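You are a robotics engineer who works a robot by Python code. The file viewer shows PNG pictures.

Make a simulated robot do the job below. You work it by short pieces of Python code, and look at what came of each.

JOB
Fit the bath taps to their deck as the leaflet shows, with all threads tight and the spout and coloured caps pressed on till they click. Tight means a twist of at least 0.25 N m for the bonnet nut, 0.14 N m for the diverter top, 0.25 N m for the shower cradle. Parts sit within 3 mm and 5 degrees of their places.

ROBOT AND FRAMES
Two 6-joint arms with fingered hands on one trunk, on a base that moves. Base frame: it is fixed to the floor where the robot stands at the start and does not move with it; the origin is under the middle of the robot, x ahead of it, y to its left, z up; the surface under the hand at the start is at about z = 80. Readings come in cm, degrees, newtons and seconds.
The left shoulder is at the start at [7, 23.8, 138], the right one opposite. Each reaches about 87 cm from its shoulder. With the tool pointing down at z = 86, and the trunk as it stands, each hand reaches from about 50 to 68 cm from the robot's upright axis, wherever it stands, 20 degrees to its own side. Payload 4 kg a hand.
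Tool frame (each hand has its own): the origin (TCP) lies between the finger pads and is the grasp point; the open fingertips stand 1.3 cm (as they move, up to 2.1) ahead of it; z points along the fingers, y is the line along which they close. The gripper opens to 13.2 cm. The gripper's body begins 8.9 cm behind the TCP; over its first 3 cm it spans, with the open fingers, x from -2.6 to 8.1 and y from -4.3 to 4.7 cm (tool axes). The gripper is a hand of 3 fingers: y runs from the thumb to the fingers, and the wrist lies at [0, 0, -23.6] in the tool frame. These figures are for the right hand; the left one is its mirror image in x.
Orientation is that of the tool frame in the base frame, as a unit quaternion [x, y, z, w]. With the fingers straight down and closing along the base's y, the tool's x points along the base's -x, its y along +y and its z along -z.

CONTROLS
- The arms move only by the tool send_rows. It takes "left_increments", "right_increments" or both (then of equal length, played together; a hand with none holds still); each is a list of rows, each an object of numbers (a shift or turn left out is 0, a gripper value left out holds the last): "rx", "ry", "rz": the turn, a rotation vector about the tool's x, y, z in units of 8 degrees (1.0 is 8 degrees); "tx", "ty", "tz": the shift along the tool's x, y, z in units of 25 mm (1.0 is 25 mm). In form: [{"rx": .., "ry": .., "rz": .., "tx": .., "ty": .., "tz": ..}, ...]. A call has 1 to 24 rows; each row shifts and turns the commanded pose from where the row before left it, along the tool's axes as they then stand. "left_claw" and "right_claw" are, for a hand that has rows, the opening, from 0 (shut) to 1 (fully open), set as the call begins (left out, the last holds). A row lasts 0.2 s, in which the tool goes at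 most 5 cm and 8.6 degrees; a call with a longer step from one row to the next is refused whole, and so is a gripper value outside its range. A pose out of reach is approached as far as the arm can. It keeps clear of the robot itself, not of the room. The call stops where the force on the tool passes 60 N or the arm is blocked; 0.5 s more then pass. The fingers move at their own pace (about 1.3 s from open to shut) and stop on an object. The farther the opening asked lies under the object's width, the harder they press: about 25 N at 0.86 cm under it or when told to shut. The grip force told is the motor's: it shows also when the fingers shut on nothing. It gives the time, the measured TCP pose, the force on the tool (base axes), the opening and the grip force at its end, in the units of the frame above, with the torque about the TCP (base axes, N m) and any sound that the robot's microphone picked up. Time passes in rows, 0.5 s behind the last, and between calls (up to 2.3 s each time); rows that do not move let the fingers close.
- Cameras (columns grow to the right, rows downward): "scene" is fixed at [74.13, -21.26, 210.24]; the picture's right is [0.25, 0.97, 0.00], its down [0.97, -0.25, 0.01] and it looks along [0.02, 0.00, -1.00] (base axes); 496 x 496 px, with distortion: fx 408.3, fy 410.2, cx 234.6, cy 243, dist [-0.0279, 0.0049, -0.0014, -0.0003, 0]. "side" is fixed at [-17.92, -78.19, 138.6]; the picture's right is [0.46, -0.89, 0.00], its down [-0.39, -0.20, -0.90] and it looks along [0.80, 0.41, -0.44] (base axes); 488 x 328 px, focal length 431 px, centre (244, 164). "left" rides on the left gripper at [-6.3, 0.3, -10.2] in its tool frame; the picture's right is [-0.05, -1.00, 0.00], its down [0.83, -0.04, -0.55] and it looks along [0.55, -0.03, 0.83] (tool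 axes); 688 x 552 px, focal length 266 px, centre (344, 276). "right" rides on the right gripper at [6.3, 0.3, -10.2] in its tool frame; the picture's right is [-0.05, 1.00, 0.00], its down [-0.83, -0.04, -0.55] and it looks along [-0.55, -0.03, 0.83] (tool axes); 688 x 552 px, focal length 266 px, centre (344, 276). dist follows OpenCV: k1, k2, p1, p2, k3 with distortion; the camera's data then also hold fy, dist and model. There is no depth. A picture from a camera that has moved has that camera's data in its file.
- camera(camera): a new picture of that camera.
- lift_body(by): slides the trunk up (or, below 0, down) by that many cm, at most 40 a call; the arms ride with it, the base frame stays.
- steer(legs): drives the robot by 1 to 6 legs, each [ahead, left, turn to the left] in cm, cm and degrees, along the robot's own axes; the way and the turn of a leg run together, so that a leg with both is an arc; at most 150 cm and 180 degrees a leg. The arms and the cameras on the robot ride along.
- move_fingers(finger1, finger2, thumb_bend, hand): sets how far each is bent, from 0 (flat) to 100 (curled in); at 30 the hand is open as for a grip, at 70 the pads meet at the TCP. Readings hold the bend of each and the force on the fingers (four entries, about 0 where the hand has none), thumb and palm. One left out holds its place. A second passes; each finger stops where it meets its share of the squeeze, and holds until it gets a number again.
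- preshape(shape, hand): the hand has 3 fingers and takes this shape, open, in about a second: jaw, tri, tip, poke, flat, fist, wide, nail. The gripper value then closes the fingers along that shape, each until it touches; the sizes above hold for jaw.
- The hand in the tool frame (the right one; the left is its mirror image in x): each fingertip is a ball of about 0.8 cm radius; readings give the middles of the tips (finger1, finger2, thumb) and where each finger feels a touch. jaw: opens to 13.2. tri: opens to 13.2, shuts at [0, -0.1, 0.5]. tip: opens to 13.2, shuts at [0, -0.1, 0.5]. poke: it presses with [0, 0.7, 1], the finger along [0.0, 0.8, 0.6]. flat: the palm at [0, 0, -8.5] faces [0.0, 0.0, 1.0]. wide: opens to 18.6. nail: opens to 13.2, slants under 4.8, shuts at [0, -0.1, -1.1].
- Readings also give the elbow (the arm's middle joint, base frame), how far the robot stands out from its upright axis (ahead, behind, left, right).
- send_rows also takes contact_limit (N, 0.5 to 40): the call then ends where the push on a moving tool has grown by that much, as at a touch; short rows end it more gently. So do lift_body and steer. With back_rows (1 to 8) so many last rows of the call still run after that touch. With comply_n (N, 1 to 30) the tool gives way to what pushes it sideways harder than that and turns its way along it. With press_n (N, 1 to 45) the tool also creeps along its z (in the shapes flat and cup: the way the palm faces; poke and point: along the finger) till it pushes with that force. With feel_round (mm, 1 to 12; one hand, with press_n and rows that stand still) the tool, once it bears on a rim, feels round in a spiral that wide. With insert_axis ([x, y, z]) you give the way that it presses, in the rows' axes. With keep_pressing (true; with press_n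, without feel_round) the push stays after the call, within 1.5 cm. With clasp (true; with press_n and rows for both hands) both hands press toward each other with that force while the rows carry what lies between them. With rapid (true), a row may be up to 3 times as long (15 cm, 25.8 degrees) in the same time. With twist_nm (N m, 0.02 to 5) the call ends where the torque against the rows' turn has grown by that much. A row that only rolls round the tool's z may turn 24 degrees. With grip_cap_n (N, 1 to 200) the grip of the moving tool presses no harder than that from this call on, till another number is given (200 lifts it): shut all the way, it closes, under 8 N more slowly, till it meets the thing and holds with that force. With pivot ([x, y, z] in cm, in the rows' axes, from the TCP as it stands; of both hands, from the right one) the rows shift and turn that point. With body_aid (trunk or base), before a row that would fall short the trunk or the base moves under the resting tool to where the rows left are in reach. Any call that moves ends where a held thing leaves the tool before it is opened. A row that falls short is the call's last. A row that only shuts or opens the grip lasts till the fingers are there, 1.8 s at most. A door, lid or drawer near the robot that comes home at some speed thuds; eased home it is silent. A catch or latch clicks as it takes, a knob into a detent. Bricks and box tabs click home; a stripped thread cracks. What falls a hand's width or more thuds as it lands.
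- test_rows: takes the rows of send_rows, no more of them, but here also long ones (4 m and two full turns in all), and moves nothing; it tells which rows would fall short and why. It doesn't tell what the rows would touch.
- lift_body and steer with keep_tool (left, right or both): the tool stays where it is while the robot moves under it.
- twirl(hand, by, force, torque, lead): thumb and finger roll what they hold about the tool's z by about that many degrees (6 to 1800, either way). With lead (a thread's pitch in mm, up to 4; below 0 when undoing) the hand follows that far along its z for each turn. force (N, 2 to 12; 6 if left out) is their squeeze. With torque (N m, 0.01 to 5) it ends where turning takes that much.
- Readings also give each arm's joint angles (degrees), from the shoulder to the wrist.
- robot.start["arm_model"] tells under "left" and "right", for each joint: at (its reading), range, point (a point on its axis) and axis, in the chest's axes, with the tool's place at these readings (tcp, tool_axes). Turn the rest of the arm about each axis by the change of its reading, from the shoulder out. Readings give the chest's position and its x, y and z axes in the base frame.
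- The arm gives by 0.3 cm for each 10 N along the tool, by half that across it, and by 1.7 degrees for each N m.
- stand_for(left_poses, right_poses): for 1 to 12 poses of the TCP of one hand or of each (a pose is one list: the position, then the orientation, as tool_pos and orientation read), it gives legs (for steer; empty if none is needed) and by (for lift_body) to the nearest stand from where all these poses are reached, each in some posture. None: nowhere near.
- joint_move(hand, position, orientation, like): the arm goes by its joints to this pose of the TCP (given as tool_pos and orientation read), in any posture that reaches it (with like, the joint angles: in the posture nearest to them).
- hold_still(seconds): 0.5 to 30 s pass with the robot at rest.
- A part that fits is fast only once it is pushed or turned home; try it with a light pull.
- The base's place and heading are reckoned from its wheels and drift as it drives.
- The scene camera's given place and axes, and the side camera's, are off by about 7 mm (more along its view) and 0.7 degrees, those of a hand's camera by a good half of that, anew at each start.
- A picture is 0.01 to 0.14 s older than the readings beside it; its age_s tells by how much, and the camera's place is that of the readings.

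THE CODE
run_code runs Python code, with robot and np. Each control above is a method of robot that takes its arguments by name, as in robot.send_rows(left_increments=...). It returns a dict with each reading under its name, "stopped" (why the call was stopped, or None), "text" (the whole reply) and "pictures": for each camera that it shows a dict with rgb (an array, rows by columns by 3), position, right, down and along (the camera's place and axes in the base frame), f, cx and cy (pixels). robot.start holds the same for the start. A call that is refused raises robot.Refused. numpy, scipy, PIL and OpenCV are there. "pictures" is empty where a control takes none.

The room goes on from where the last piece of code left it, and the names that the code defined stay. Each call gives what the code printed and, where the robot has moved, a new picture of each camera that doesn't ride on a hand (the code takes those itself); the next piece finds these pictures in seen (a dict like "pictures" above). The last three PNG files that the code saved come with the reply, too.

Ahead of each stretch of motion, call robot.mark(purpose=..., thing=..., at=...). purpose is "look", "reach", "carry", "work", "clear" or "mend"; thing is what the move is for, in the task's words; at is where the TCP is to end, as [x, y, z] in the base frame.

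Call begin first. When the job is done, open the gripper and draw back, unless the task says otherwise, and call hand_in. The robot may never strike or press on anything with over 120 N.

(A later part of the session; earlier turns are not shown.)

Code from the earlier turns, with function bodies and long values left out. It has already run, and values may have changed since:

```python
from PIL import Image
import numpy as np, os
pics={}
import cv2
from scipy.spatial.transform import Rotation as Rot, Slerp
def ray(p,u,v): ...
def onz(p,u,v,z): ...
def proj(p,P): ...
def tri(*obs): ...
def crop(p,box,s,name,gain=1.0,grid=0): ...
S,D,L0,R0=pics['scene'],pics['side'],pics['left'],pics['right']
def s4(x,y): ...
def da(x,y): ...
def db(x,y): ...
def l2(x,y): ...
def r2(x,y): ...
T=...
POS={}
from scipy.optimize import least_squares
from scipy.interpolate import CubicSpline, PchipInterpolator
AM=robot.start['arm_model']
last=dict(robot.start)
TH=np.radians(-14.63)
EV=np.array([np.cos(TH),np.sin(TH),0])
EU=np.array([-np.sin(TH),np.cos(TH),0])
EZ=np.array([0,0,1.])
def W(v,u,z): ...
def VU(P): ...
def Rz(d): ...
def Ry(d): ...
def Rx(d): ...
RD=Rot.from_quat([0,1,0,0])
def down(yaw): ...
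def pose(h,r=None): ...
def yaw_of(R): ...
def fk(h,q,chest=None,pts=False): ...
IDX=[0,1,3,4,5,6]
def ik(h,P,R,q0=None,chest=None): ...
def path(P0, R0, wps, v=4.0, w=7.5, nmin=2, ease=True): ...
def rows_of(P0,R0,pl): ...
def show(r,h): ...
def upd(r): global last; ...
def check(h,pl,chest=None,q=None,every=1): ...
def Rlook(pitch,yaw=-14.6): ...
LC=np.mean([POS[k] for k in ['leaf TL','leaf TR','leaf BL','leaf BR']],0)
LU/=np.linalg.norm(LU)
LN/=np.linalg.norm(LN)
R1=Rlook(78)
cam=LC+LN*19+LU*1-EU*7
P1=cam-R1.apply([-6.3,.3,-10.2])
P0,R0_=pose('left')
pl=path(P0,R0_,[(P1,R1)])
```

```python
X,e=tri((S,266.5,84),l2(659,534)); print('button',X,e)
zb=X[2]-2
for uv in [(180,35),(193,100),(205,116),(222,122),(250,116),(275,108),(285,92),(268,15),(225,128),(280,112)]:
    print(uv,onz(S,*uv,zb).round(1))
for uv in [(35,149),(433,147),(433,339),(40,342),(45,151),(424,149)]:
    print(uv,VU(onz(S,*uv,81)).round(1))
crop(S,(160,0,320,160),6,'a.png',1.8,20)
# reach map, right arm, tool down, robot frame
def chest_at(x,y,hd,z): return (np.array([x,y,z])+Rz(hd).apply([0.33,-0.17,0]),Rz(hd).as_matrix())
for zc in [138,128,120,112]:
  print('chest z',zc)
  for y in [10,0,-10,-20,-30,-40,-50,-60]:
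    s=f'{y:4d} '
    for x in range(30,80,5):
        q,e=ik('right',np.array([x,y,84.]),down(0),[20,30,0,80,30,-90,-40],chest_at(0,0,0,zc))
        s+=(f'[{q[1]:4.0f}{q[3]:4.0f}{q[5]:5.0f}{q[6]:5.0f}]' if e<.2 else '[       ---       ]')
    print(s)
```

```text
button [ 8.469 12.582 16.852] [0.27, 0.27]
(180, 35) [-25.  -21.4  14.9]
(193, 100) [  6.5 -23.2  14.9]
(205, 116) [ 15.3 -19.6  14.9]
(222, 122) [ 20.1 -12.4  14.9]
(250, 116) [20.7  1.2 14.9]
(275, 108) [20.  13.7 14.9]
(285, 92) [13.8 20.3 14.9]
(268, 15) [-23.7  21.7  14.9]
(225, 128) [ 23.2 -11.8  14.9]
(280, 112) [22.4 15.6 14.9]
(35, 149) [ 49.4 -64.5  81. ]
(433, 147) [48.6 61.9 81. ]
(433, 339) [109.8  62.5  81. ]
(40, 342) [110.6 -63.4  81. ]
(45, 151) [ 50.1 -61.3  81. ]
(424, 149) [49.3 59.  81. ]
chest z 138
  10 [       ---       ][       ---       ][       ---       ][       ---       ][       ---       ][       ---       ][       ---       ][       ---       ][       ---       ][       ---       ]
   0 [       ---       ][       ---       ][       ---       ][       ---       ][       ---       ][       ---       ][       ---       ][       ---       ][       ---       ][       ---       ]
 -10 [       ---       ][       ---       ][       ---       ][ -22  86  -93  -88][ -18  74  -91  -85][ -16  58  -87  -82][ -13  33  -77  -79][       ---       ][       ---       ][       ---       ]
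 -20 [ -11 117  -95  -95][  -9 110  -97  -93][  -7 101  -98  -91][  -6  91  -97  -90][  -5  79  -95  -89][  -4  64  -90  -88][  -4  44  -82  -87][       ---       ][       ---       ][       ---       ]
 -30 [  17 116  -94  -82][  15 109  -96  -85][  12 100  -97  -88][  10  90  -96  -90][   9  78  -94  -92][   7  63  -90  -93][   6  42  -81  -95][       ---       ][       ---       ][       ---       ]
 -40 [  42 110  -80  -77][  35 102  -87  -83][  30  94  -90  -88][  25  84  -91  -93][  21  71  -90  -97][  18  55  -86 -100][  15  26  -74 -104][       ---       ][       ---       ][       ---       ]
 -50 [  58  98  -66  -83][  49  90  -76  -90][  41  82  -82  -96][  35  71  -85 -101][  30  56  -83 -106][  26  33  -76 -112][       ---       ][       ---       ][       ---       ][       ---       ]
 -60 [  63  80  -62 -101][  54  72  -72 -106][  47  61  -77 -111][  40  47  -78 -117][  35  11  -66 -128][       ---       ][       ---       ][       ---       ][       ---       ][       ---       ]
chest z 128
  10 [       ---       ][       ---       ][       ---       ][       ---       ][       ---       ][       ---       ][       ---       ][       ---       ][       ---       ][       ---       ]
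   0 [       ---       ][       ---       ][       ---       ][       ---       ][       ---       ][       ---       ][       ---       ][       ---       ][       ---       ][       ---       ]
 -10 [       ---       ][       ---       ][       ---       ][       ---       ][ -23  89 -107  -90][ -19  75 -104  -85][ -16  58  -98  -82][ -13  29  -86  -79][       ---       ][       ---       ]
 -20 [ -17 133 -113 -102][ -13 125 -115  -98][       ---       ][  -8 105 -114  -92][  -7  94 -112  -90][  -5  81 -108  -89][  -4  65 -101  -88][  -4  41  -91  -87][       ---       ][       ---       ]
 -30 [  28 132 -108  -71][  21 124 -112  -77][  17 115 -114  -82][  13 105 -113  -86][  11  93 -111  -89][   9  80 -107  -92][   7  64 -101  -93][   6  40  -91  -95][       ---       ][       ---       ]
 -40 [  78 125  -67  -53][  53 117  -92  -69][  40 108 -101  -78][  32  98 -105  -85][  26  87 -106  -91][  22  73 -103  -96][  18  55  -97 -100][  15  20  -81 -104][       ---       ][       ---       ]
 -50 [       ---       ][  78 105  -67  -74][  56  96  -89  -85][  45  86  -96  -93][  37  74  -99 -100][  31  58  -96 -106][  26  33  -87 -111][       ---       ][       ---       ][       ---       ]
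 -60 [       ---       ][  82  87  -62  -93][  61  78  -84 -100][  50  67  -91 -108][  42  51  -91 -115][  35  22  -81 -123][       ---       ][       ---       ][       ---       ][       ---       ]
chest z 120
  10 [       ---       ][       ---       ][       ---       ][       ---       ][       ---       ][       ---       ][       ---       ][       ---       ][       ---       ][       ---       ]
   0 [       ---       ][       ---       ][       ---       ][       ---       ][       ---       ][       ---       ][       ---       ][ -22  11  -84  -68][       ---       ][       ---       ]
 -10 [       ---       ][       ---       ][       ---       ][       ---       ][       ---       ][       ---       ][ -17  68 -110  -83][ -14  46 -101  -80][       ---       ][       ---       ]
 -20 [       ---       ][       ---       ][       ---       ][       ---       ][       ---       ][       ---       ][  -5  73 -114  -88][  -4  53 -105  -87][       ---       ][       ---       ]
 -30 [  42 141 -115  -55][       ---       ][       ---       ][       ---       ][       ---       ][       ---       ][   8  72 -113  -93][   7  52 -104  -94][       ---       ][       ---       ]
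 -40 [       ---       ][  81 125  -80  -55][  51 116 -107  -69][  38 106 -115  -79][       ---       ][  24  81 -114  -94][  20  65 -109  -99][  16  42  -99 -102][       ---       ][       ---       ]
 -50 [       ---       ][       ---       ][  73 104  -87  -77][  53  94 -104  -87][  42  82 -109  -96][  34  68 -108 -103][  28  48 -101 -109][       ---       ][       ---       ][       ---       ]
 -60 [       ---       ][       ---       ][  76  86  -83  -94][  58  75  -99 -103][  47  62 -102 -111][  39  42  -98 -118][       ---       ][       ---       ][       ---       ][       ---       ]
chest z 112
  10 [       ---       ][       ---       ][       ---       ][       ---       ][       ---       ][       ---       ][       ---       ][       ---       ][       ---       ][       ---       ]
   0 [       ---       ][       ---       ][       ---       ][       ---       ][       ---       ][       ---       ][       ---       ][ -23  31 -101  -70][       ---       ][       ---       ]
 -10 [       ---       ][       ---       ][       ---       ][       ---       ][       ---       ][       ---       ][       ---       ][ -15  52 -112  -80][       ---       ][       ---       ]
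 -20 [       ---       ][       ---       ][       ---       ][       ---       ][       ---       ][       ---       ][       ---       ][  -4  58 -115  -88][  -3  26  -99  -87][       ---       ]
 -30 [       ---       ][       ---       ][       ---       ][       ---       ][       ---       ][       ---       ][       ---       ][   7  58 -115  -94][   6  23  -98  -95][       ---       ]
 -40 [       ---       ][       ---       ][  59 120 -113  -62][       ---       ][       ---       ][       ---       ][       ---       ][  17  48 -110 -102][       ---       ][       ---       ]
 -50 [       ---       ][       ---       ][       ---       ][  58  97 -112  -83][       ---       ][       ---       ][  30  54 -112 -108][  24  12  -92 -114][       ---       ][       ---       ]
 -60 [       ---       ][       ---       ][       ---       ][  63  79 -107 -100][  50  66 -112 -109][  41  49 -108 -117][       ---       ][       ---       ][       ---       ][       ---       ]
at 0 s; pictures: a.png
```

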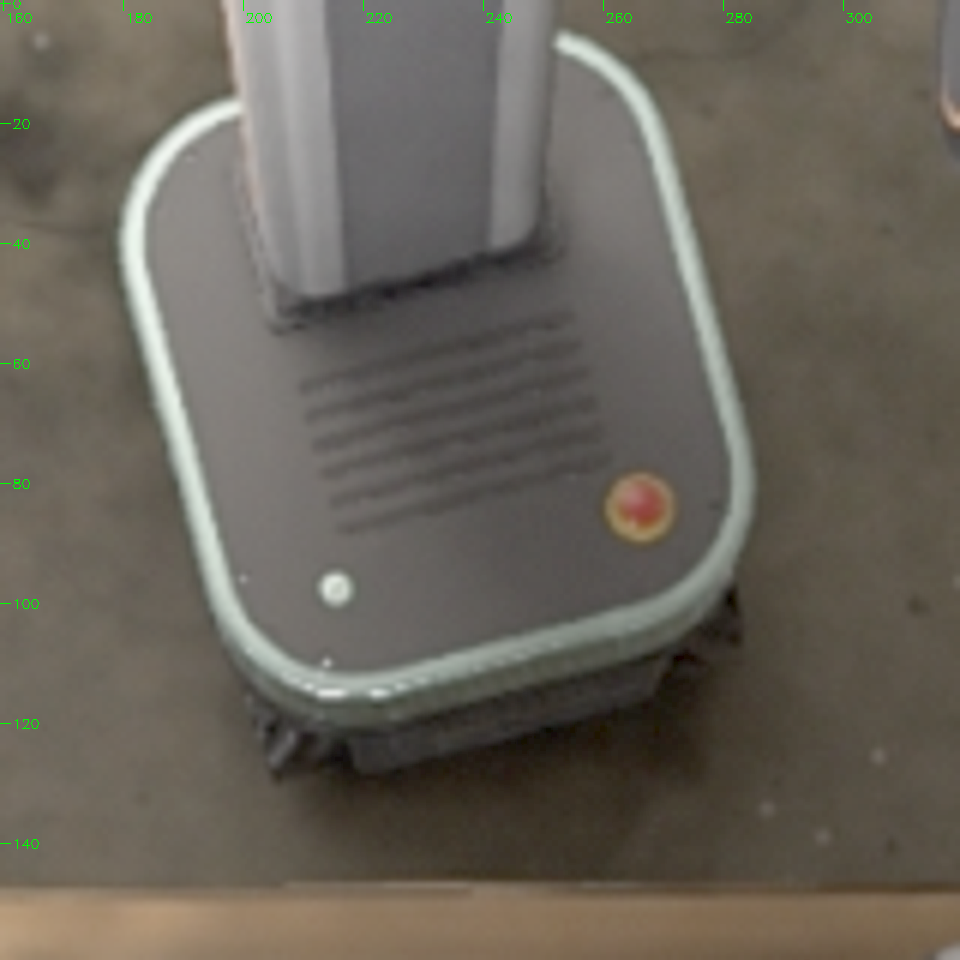

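```python
crop(S,(0,100,120,380),4,'a.png',1.5,20)
crop(D,(0,0,488,328),3,'b.png',1.6,40)
print(VU(onz(S,370,140,0)),VU(onz(S,378,60,0)))
for z in [82,86,90,95]:
    print(z,VU(onz(D,390.3,281.2,z)).round(1),VU(onz(D,487,172,z)).round(1),VU(onz(S,6,139,z)).round(1))
```

```text
[27.381 68.979  0.   ] [-13.718  73.154   0.   ]
82 [ 68.8 -58.3  82. ] [130.4 -58.8  82. ] [ 46.5 -73.3  82. ]
86 [ 64.1 -59.8  86. ] [121.4 -60.3  86. ] [ 47.4 -71.   86. ]
90 [ 59.4 -61.4  90. ] [112.3 -61.8  90. ] [ 48.4 -68.8  90. ]
95 [ 53.6 -63.3  95. ] [101.  -63.7  95. ] [ 49.6 -66.   95. ]
at 0 s; pictures: a.png, b.png
```

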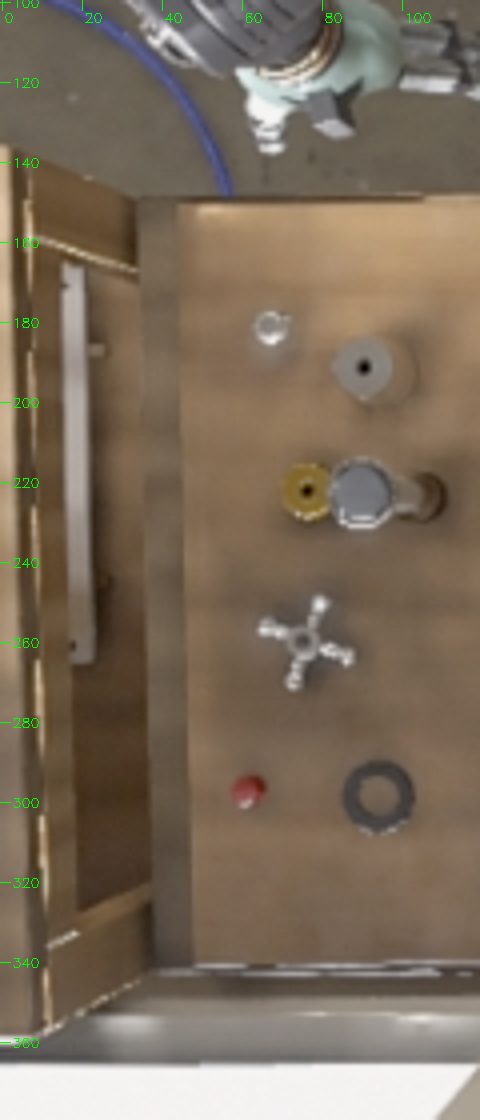

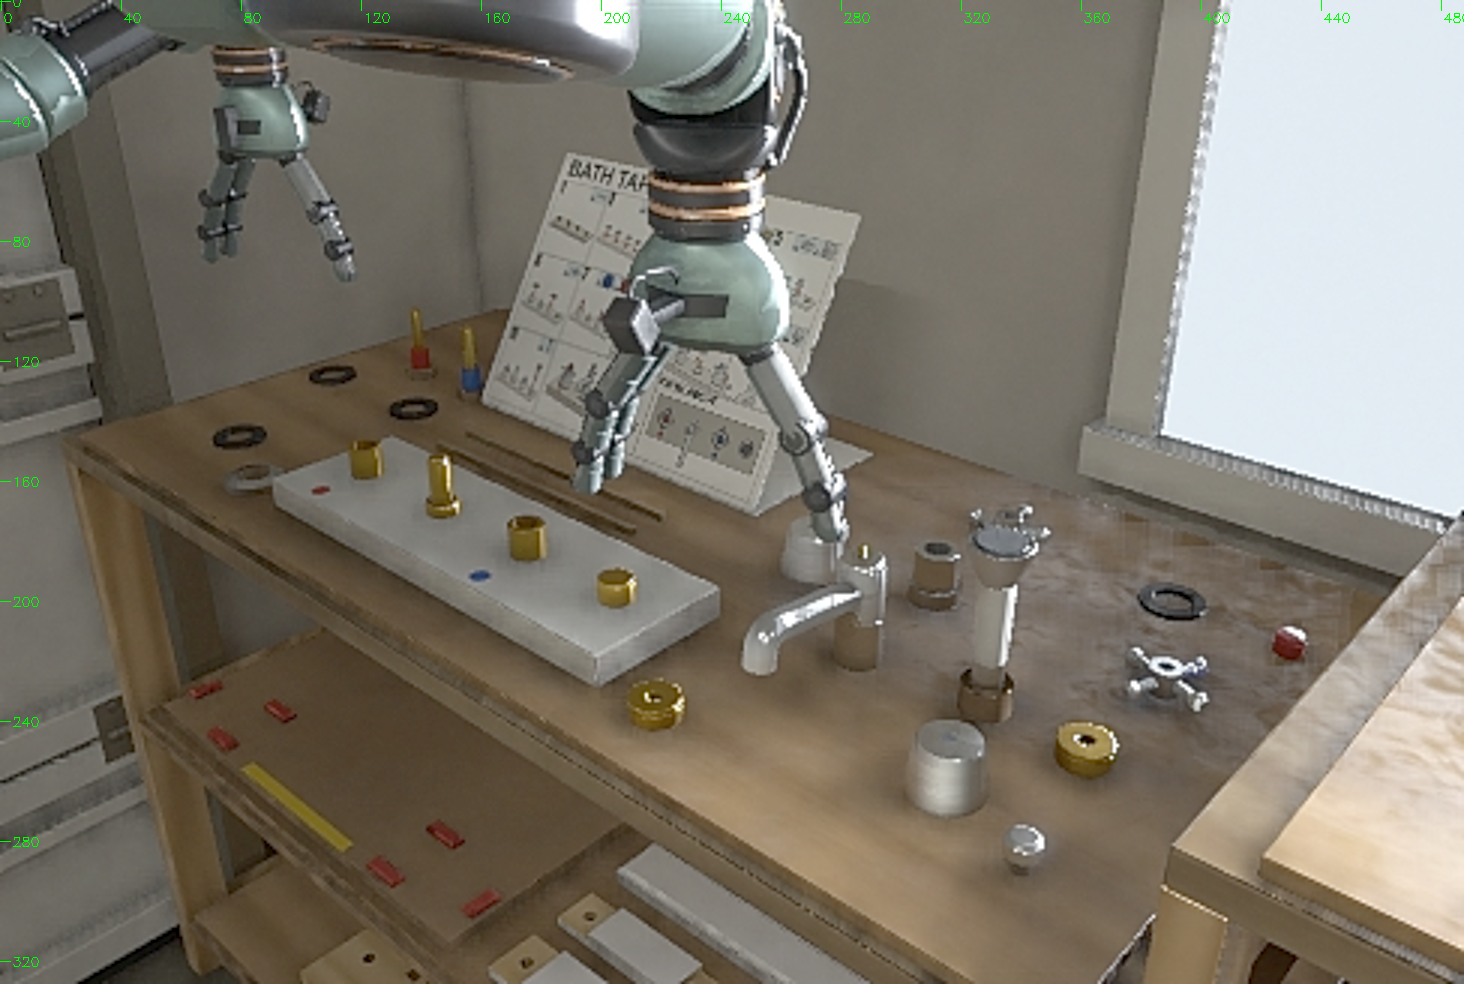

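```python
def stand(v,u,hd,z=138): 
    P=W(v,u,0); return chest_at(P[0],P[1],hd+np.degrees(TH),z)
def leg_to(v,u,hd):
    x,y,h0=last['robot x, y, heading']; P=W(v,u,0)
    d=Rz(-h0).apply(P-np.array([x,y,0]))[:2]; th=np.radians(hd+np.degrees(TH)-h0)
    M=np.eye(2) if abs(th)<1e-4 else np.array([[np.sin(th),-(1-np.cos(th))],[1-np.cos(th),np.sin(th)]])/th
    a=np.linalg.solve(M,d); return [float(a[0]),float(a[1]),float(np.degrees(th))]
def dn(yaw): return down(yaw+np.degrees(TH))   # yaw relative to the table
print(leg_to(18,-3,-20))
ch=stand(18,-3,-20)
Pl,Rl=fk('left',last['left_joint angles'],ch); Rl=Rot.from_matrix(Rl); print(VU(Pl),yaw_of(Rl))
def lookpose(u,d=18,up=0,pitch=25):
    R=Rz(np.degrees(TH))*Ry(-pitch)*down(-180)
    cam=LC+LN*d+LU*up+EU*(u-LC@EU)
    return cam-R.apply([-6.3,.3,-10.2]),R
for u in [-1,12,25]:
    P,R=lookpose(u); print(VU(P),(P-LC)@LN)
P,R=lookpose(-1)
pl=path(Pl,Rl,[((Pl+P)/2,dn(-100)),(P,R),lookpose(12),lookpose(25)],w=24)
q=check('left',pl,ch)
for name,(v,u,z) in dict(w1=(61.6,44.3,82),w2=(78.6,36.4,82),w3=(77.8,52.4,82),ring=(57.1,33.4,82),rc=(85.4,44.9,89),bc=(86,35.2,89),hot=(62.5,21.3,86),sp=(62.5,9.3,86),cold=(62.5,-2.6,86),coldh=(62.5,-2.6,96)).items():
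    s=name
    for zc in [146,138,130,122]:
        q_,e=ik('left',W(v,u,z),dn(-180),[30,20,0,70,-20,-90,-80],stand(18,-3,-20,zc)); s+=f'  {zc}:'+(str(q_.round(0).astype(int)[IDX]) if e<.2 else '--')
    print(s)
```

```text
[18.40010368254095, -2.154132446151882, -34.42999999999999]
[ 80.998 -16.001 106.701] -34.53216929201519
[86.835 -0.7   98.207] 6.021681652872487
[86.835 12.3   98.207] 6.021681652872483
[86.835 25.3   98.207] 6.02168165287248
0 [ 75.  -35.  106.1] [  52.  -15.    0.   57.  -10. -110.   87.] err 0.0 elb [ 53. -14. 122.] wr [ 75. -35. 130.]
1 [ 76.4 -33.1 104.9] [  51.  -12.    0.   58.   -8. -110.   63.] err 0.0 elb [ 54. -12. 121.] wr [ 76. -33. 129.]
2 [ 77.7 -31.2 103.7] [  50.  -10.    0.   59.   -7. -109.   38.] err 0.0 elb [ 54. -11. 120.] wr [ 78. -31. 127.]
3 [ 79.1 -29.3 102.5] [  49.   -7.    0.   59.   -5. -108.   14.] err 0.0 elb [ 55. -10. 119.] wr [ 79. -29. 126.]
4 [ 80.4 -27.6 101.1] [  44.   -8.    0.   64.  -12. -104.  -10.] err 0.0 elb [ 53.  -9. 117.] wr [ 78. -28. 125.]
5 [ 81.8 -25.9  99.6] [ 38.  -7.   0.  72. -16. -98. -33.] err 0.0 elb [ 52.  -8. 115.] wr [ 76. -26. 122.]
6 [ 83.1 -24.1  98.5] [ 31.  -5.   0.  79. -15. -92. -56.] err 0.0 elb [ 50.  -5. 112.] wr [ 75. -23. 121.]
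7 [ 84.3 -21.4  98.2] [ 26.  -0.   0.  86.  -9. -88. -72.] err 0.0 elb [ 50.  -2. 111.] wr [ 75. -19. 120.]
8 [ 85.3 -17.7  98.2] [ 24.   5.   0.  89.  -3. -89. -72.] err 0.0 elb [ 51.   2. 110.] wr [ 76. -15. 120.]
9 [ 86.2 -14.   98.2] [ 22.  12.   0.  91.   3. -89. -71.] err 0.0 elb [ 51.   5. 110.] wr [ 77. -12. 120.]
10 [ 87.1 -10.3  98.2] [ 19.  18.   0.  93.  10. -89. -71.] err 0.0 elb [ 52.   9. 110.] wr [ 77.  -8. 120.]
11 [88.  -6.6 98.2] [ 17.  25.   0.  94.  17. -87. -70.] err 0.0 elb [ 53.  13. 111.] wr [ 78.  -4. 120.]
12 [89.  -3.  98.2] [ 14.  32.   0.  94.  23. -84. -69.] err 0.0 elb [ 54.  17. 112.] wr [ 79.  -0. 120.]
13 [89.9  0.7 98.2] [ 12.  39.   0.  93.  30. -81. -69.] err 0.0 elb [ 54.  20. 114.] wr [ 80.   3. 120.]
14 [90.4  2.5 98.2] [ 10.  42.   0.  92.  34. -79. -69.] err 0.0 elb [ 54.  22. 115.] wr [ 81.   5. 120.]
w1  146:[-20  48  66  58 -55 -92]  138:[-38  68  84  73 -50 -77]  130:--  122:--
w2  146:--  138:[ 15  40  54  39 -77 -93]  130:[ 10  48  70  47 -87 -85]  122:[  9  57  80  56 -94 -78]
w3  146:--  138:--  130:[  22   55   36   51  -78 -113]  122:[  12   65   53   63  -85 -104]
ring  146:[-28  41  88  42 -60 -72]  138:[-41  61 104  52 -57 -55]  130:--  122:--
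rc  146:--  138:--  130:[  39   49   38   35  -89 -107]  122:[  40   53   49   39 -100 -103]
bc  146:--  138:[ 35  38  40  30 -83 -98]  130:[ 33  43  56  35 -96 -92]  122:[  36   47   64   38 -106  -90]
hot  146:[-14  26  95  26 -81 -68]  138:[-17  36 110  34 -89 -58]  130:[-18  52 121  48 -93 -46]  122:[-22  84 129  71 -77 -30]
sp  146:[ -7   5  94   5 -88 -70]  138:[  -7    7  109    7 -102  -68]  130:--  122:--
cold  146:[  1 -12  85 -13 -86 -69]  138:[   0  -16  100  -16 -100  -73]  130:[   3  -20  111  -22 -112  -78]  122:--
coldh  146:[   1  -17  103  -17 -103  -74]  138:[   4  -22  113  -24 -115  -79]  130:--  122:--
at 0 s; pictures: none, as the robot has not moved
```

```python
LOG=[]
def snap(h,tag=''):
    r=robot.camera(camera=h); upd(r); p=r['pictures'][h]; p['tag']=tag; p['cam']=h
    if h in('left','right'):
        p['tcp']=pose(h); p['tips']=np.array(last[h+'_fingertips'])
    p['base']=list(last['robot x, y, heading']); LOG.append(p); return p
for c in ['left','right']:
    pics[c]['tcp']=pose(c,robot.start); pics[c]['tips']=np.array(robot.start[c+'_fingertips'])
def drive(v,u,hd,**k):
    r=upd(robot.steer(legs=[leg_to(v,u,hd)],**k)); x,y,h=r['robot x, y, heading']
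    print('base',VU(np.array([x,y,0]))[:2],h-np.degrees(TH),r['stopped'],r['chest position']); return r
robot.mark(purpose='look',thing='leaflet',at=[float(x) for x in lookpose(-1,19)[0]])
r=drive(18,-3,-20); show(r,'left'); show(r,'right')
p=snap('left'); crop(p,(0,0,688,552),1.5,'a.png')
p=snap('right'); crop(p,(0,0,688,552),1.5,'b.png')
```

```text
base [17.89  -3.009] -19.87 None [16.9, -7.68, 137.87]
t=2.7 stop=None left P=[ 74.51 -35.89 106.33] vu=[ 81.159 -15.907 106.33 ] yaw=-34.4 z=[-0.001  0.003 -1.   ] F=[-0.8, -0.5, -0.8] M=[0.03, 0.03, 0.03] w=13.19 g=0.1 q=[53.0, -16.1, 0.0, 56.6, -10.2, -110.3, 99.4]
t=2.7 stop=None right P=[ 22.9  -68.73 106.25] vu=[ 39.517 -60.718 106.25 ] yaw=-34.6 z=[-0.003  0.005 -1.   ] F=[-0.1, -0.9, -0.9] M=[-0.04, -0.03, 0.01] w=13.17 g=0.0 q=[-15.1, 92.2, 0.0, 111.8, 86.3, -75.2, -67.4]
at 3 s; pictures: scene, side, a.png, b.png
```

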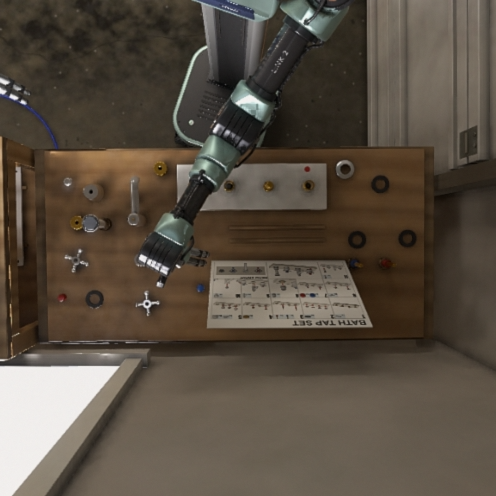

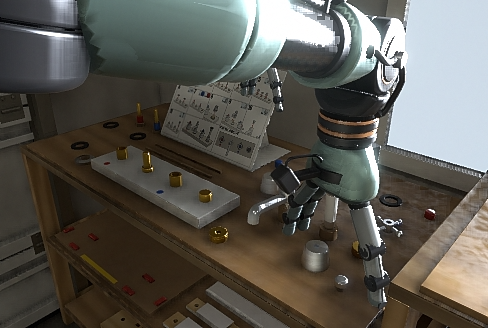

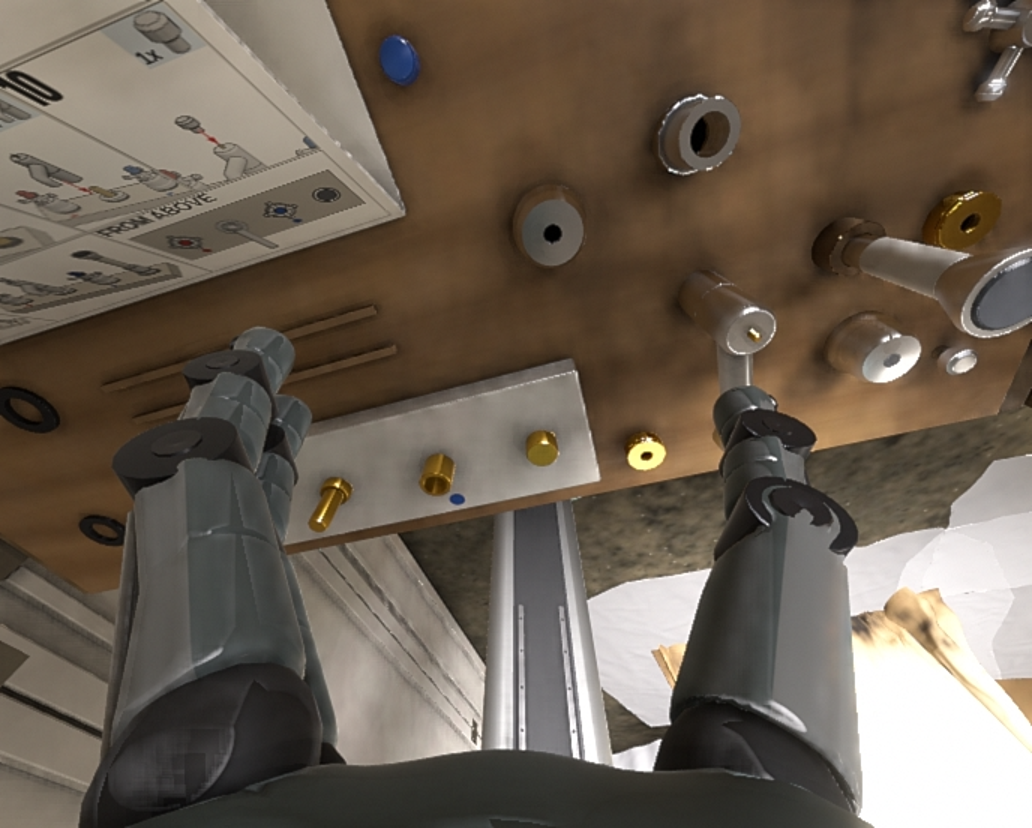

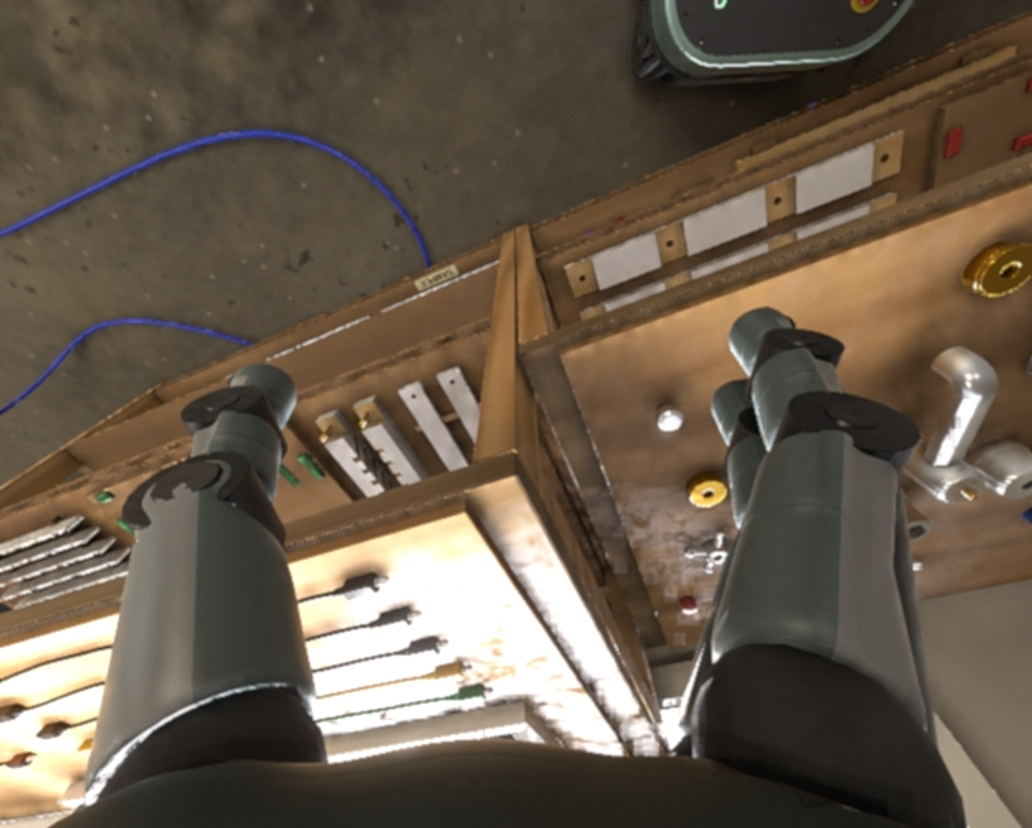

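```python
CMD={h:None for h in('left','right')}
def handpts(h,op=1.0):
    s=-1 if h=='left' else 1; y=1.7+op*6.7
    p=[]
    for x in(-2.8,2.8):
        for yy,z in((y,1.3),(y+.5,-2.5),(max(y,5.5),-5.5),(4.7,-9),(4.7,-14)):
            p+= [[x,yy,z],[x,-yy,z]]
    for x in(5,8.3):
        for yy in(-2.2,2.2):
            for z in(-9,-13): p.append([s*x,yy,z])
    return np.array(p)
def leafclear(h,pl,op=1.0):
    m=99
    for P,R in pl:
        X=P+R.apply(handpts(h,op))-LC
        du=np.maximum(np.abs(X@EU)-21.2,0); dw=np.maximum(np.abs(X@LU)-15,0); dn_=X@LN
        d=np.sqrt(du**2+dw**2+np.maximum(dn_,0)**2); m=min(m,d.min())
    return m
def go(h,wps,claw=None,v=4.0,w=8.0,nmin=2,ease=True,start=None,hold=0,quiet=False,**k):
    P0,R0=start or pose(h)
    pl=path(P0,R0,wps,v,w,nmin,ease); rows=rows_of(P0,R0,pl)+[{'tz':0.0}]*hold
    r=None
    for i in range(0,len(rows),24):
        a={h+'_increments':rows[i:i+24]}
        if claw is not None and i==0: a[h+'_claw']=float(claw)
        r=upd(robot.send_rows(**a,**k))
        if r['stopped']: break
    P,R=pose(h)
    if not quiet:
        show(r,h); print('   rows',len(rows),'err',(P-wps[-1][0]).round(2),np.degrees((R*wps[-1][1].inv()).as_rotvec()).round(2))
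    return r
def trial(h,wps,op=1.0,v=4.0,w=8.0):
    P0,R0=pose(h); pl=path(P0,R0,wps,v,w); rows=rows_of(P0,R0,pl)
    print('rows',len(rows),'leaflet clearance',round(leafclear(h,pl,op),1)); print(robot.test_rows(**{h+'_increments':rows[:24]})['text'].split('\n')[0]); return pl
def mark(p,t,P): robot.mark(purpose=p,thing=t,at=[float(x) for x in P])
P,R=lookpose(0,19,0.5)
wps=[(W(80,-7,102),Rz(np.degrees(TH))*Ry(-10)*down(-120)),(P,R)]
pl=trial('left',wps)
if leafclear('left',pl)>2.5:
    mark('look','leaflet',P); go('left',wps)
    pA=snap('left','leafA'); Image.fromarray(pA['rgb']).rotate(180).resize((1720,1380),Image.LANCZOS).save('a.png')
```

```text
rows 22 leaflet clearance 4.4
every row is in reach
t=8.1 stop=None left P=[ 83.45 -21.26  98.93] vu=[86.114  0.507 98.93 ] yaw=165.3 z=[ 0.41  -0.106 -0.906] F=[0.8, 0.0, 0.2] M=[0.03, -0.01, -0.02] w=13.19 g=0.1 q=[25.1, -1.1, 0.0, 89.7, -9.2, -91.0, -72.0]
    left joints allow a turn about the tool's z of: [100.0, -240.0]
   rows 22 err [-0.07  0.22 -0.22] [ 0.07 -0.05 -0.07]
at 8 s; pictures: scene, side, a.png
```

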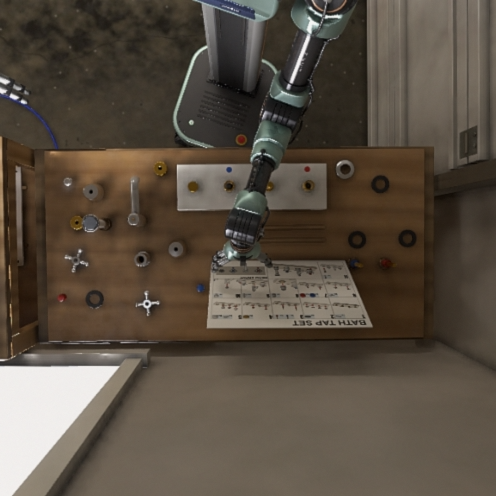

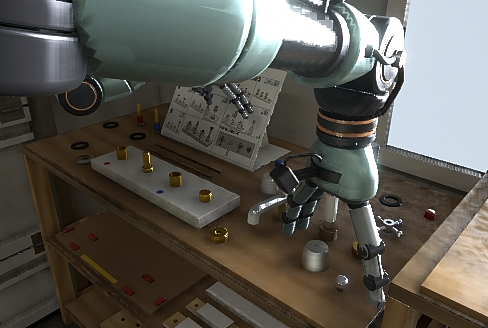

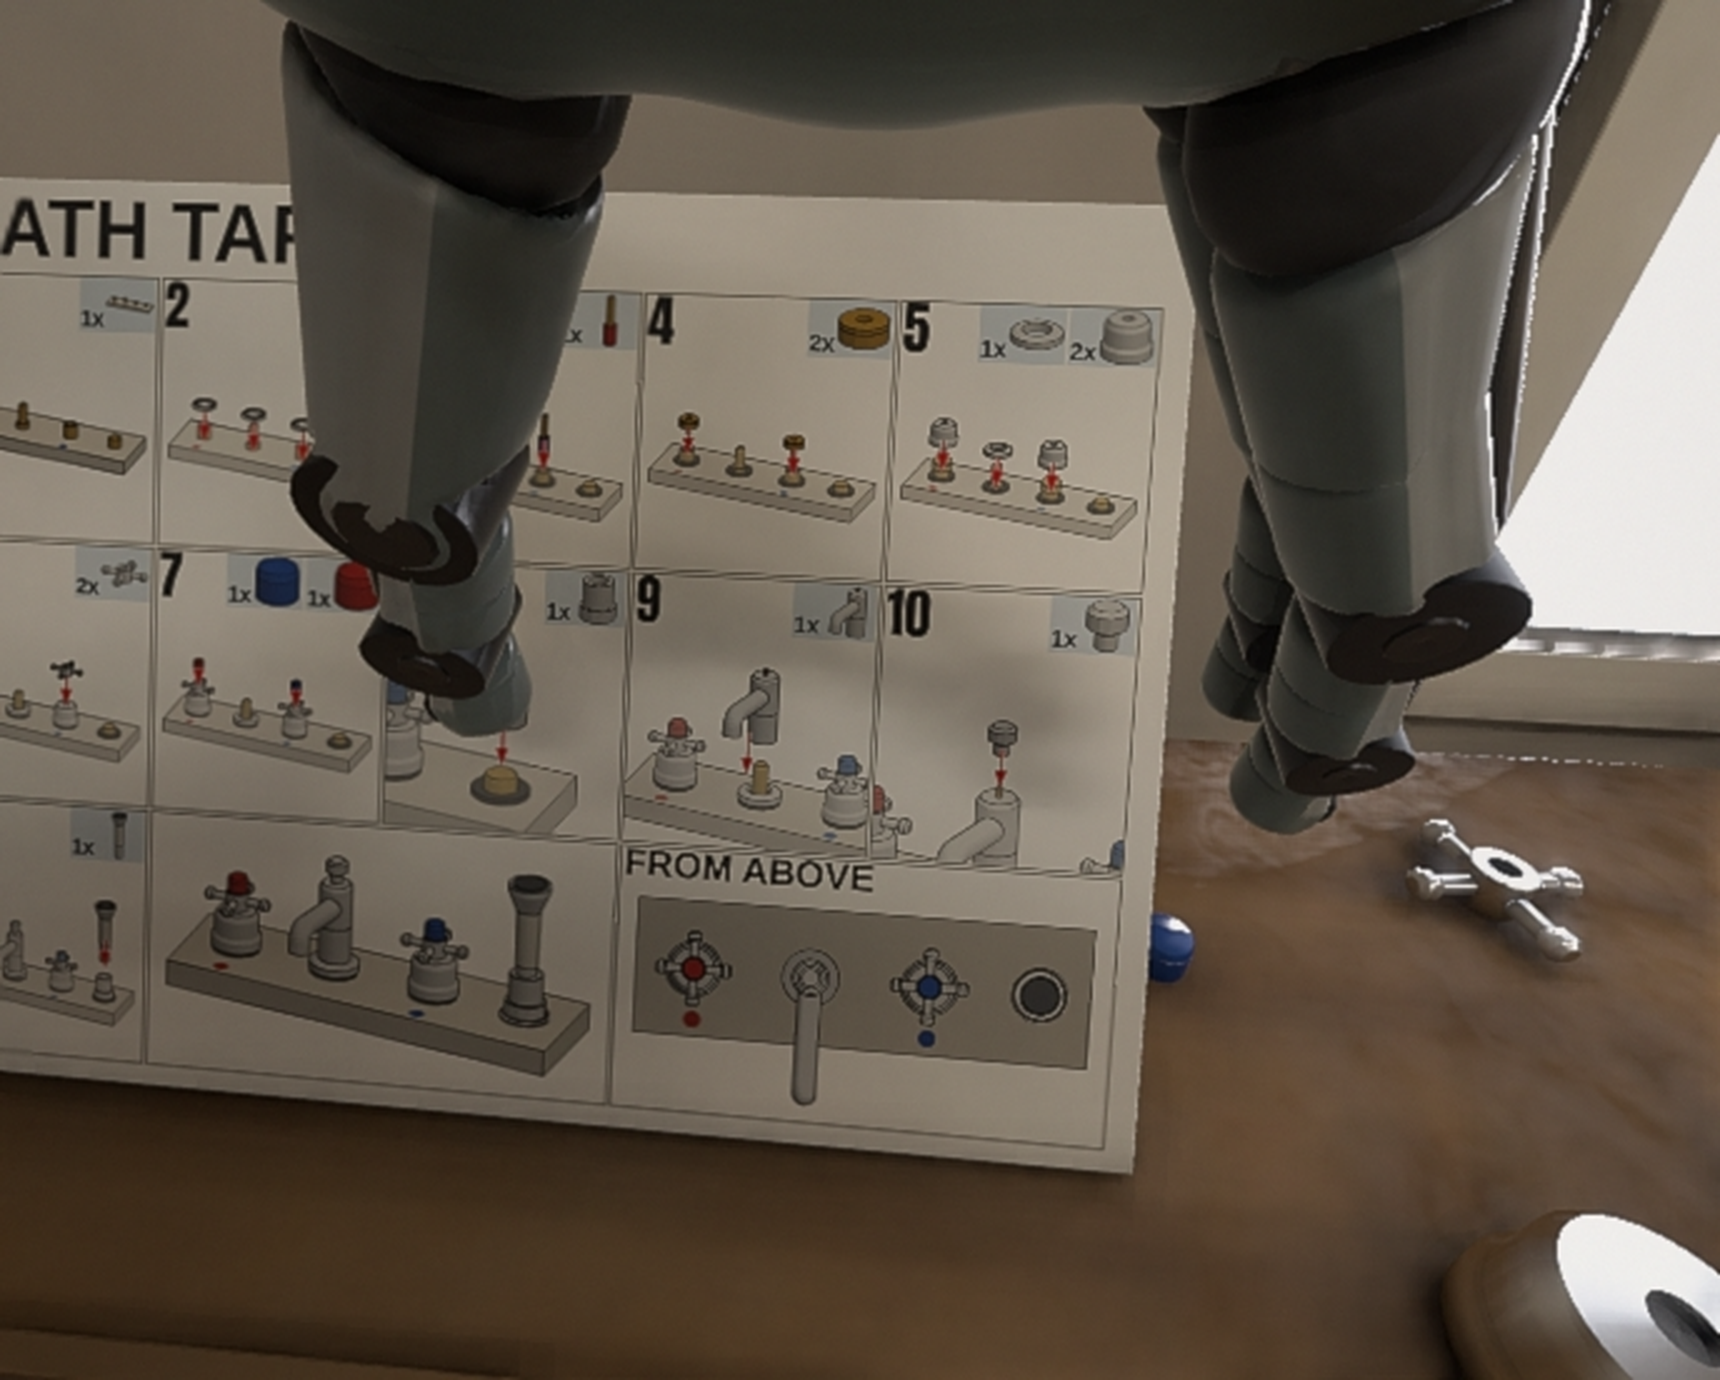

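```python
P,R=lookpose(15,19,1.5)
mark('look','leaflet',P); go('left',[(P,R)])
pB=snap('left','leafB'); Image.fromarray(pB['rgb']).rotate(180).resize((1720,1380),Image.LANCZOS).save('a.png')
Image.fromarray(pB['rgb']).rotate(180).crop((220,110,480,350)).resize((1560,1440),Image.LANCZOS).save('b.png')
Image.fromarray(pA['rgb']).rotate(180).crop((50,230,460,460)).resize((1845,1035),Image.LANCZOS).save('c.png')
```

```text
t=9.7 stop=None left P=[ 87.63  -7.01 100.25] vu=[ 86.559  15.351 100.25 ] yaw=165.4 z=[ 0.406 -0.105 -0.908] F=[-0.1, -0.3, 0.2] M=[0.04, -0.01, 0.02] w=13.19 g=0.0 q=[18.1, 25.4, 0.0, 96.9, 17.1, -91.0, -69.0]
    left joints allow a turn about the tool's z of: [100.0, -240.0]
   rows 5 err [-0.17  0.08  0.24] [0.08 0.2  0.05]
at 10 s; pictures: scene, side, a.png, b.png, c.png
```

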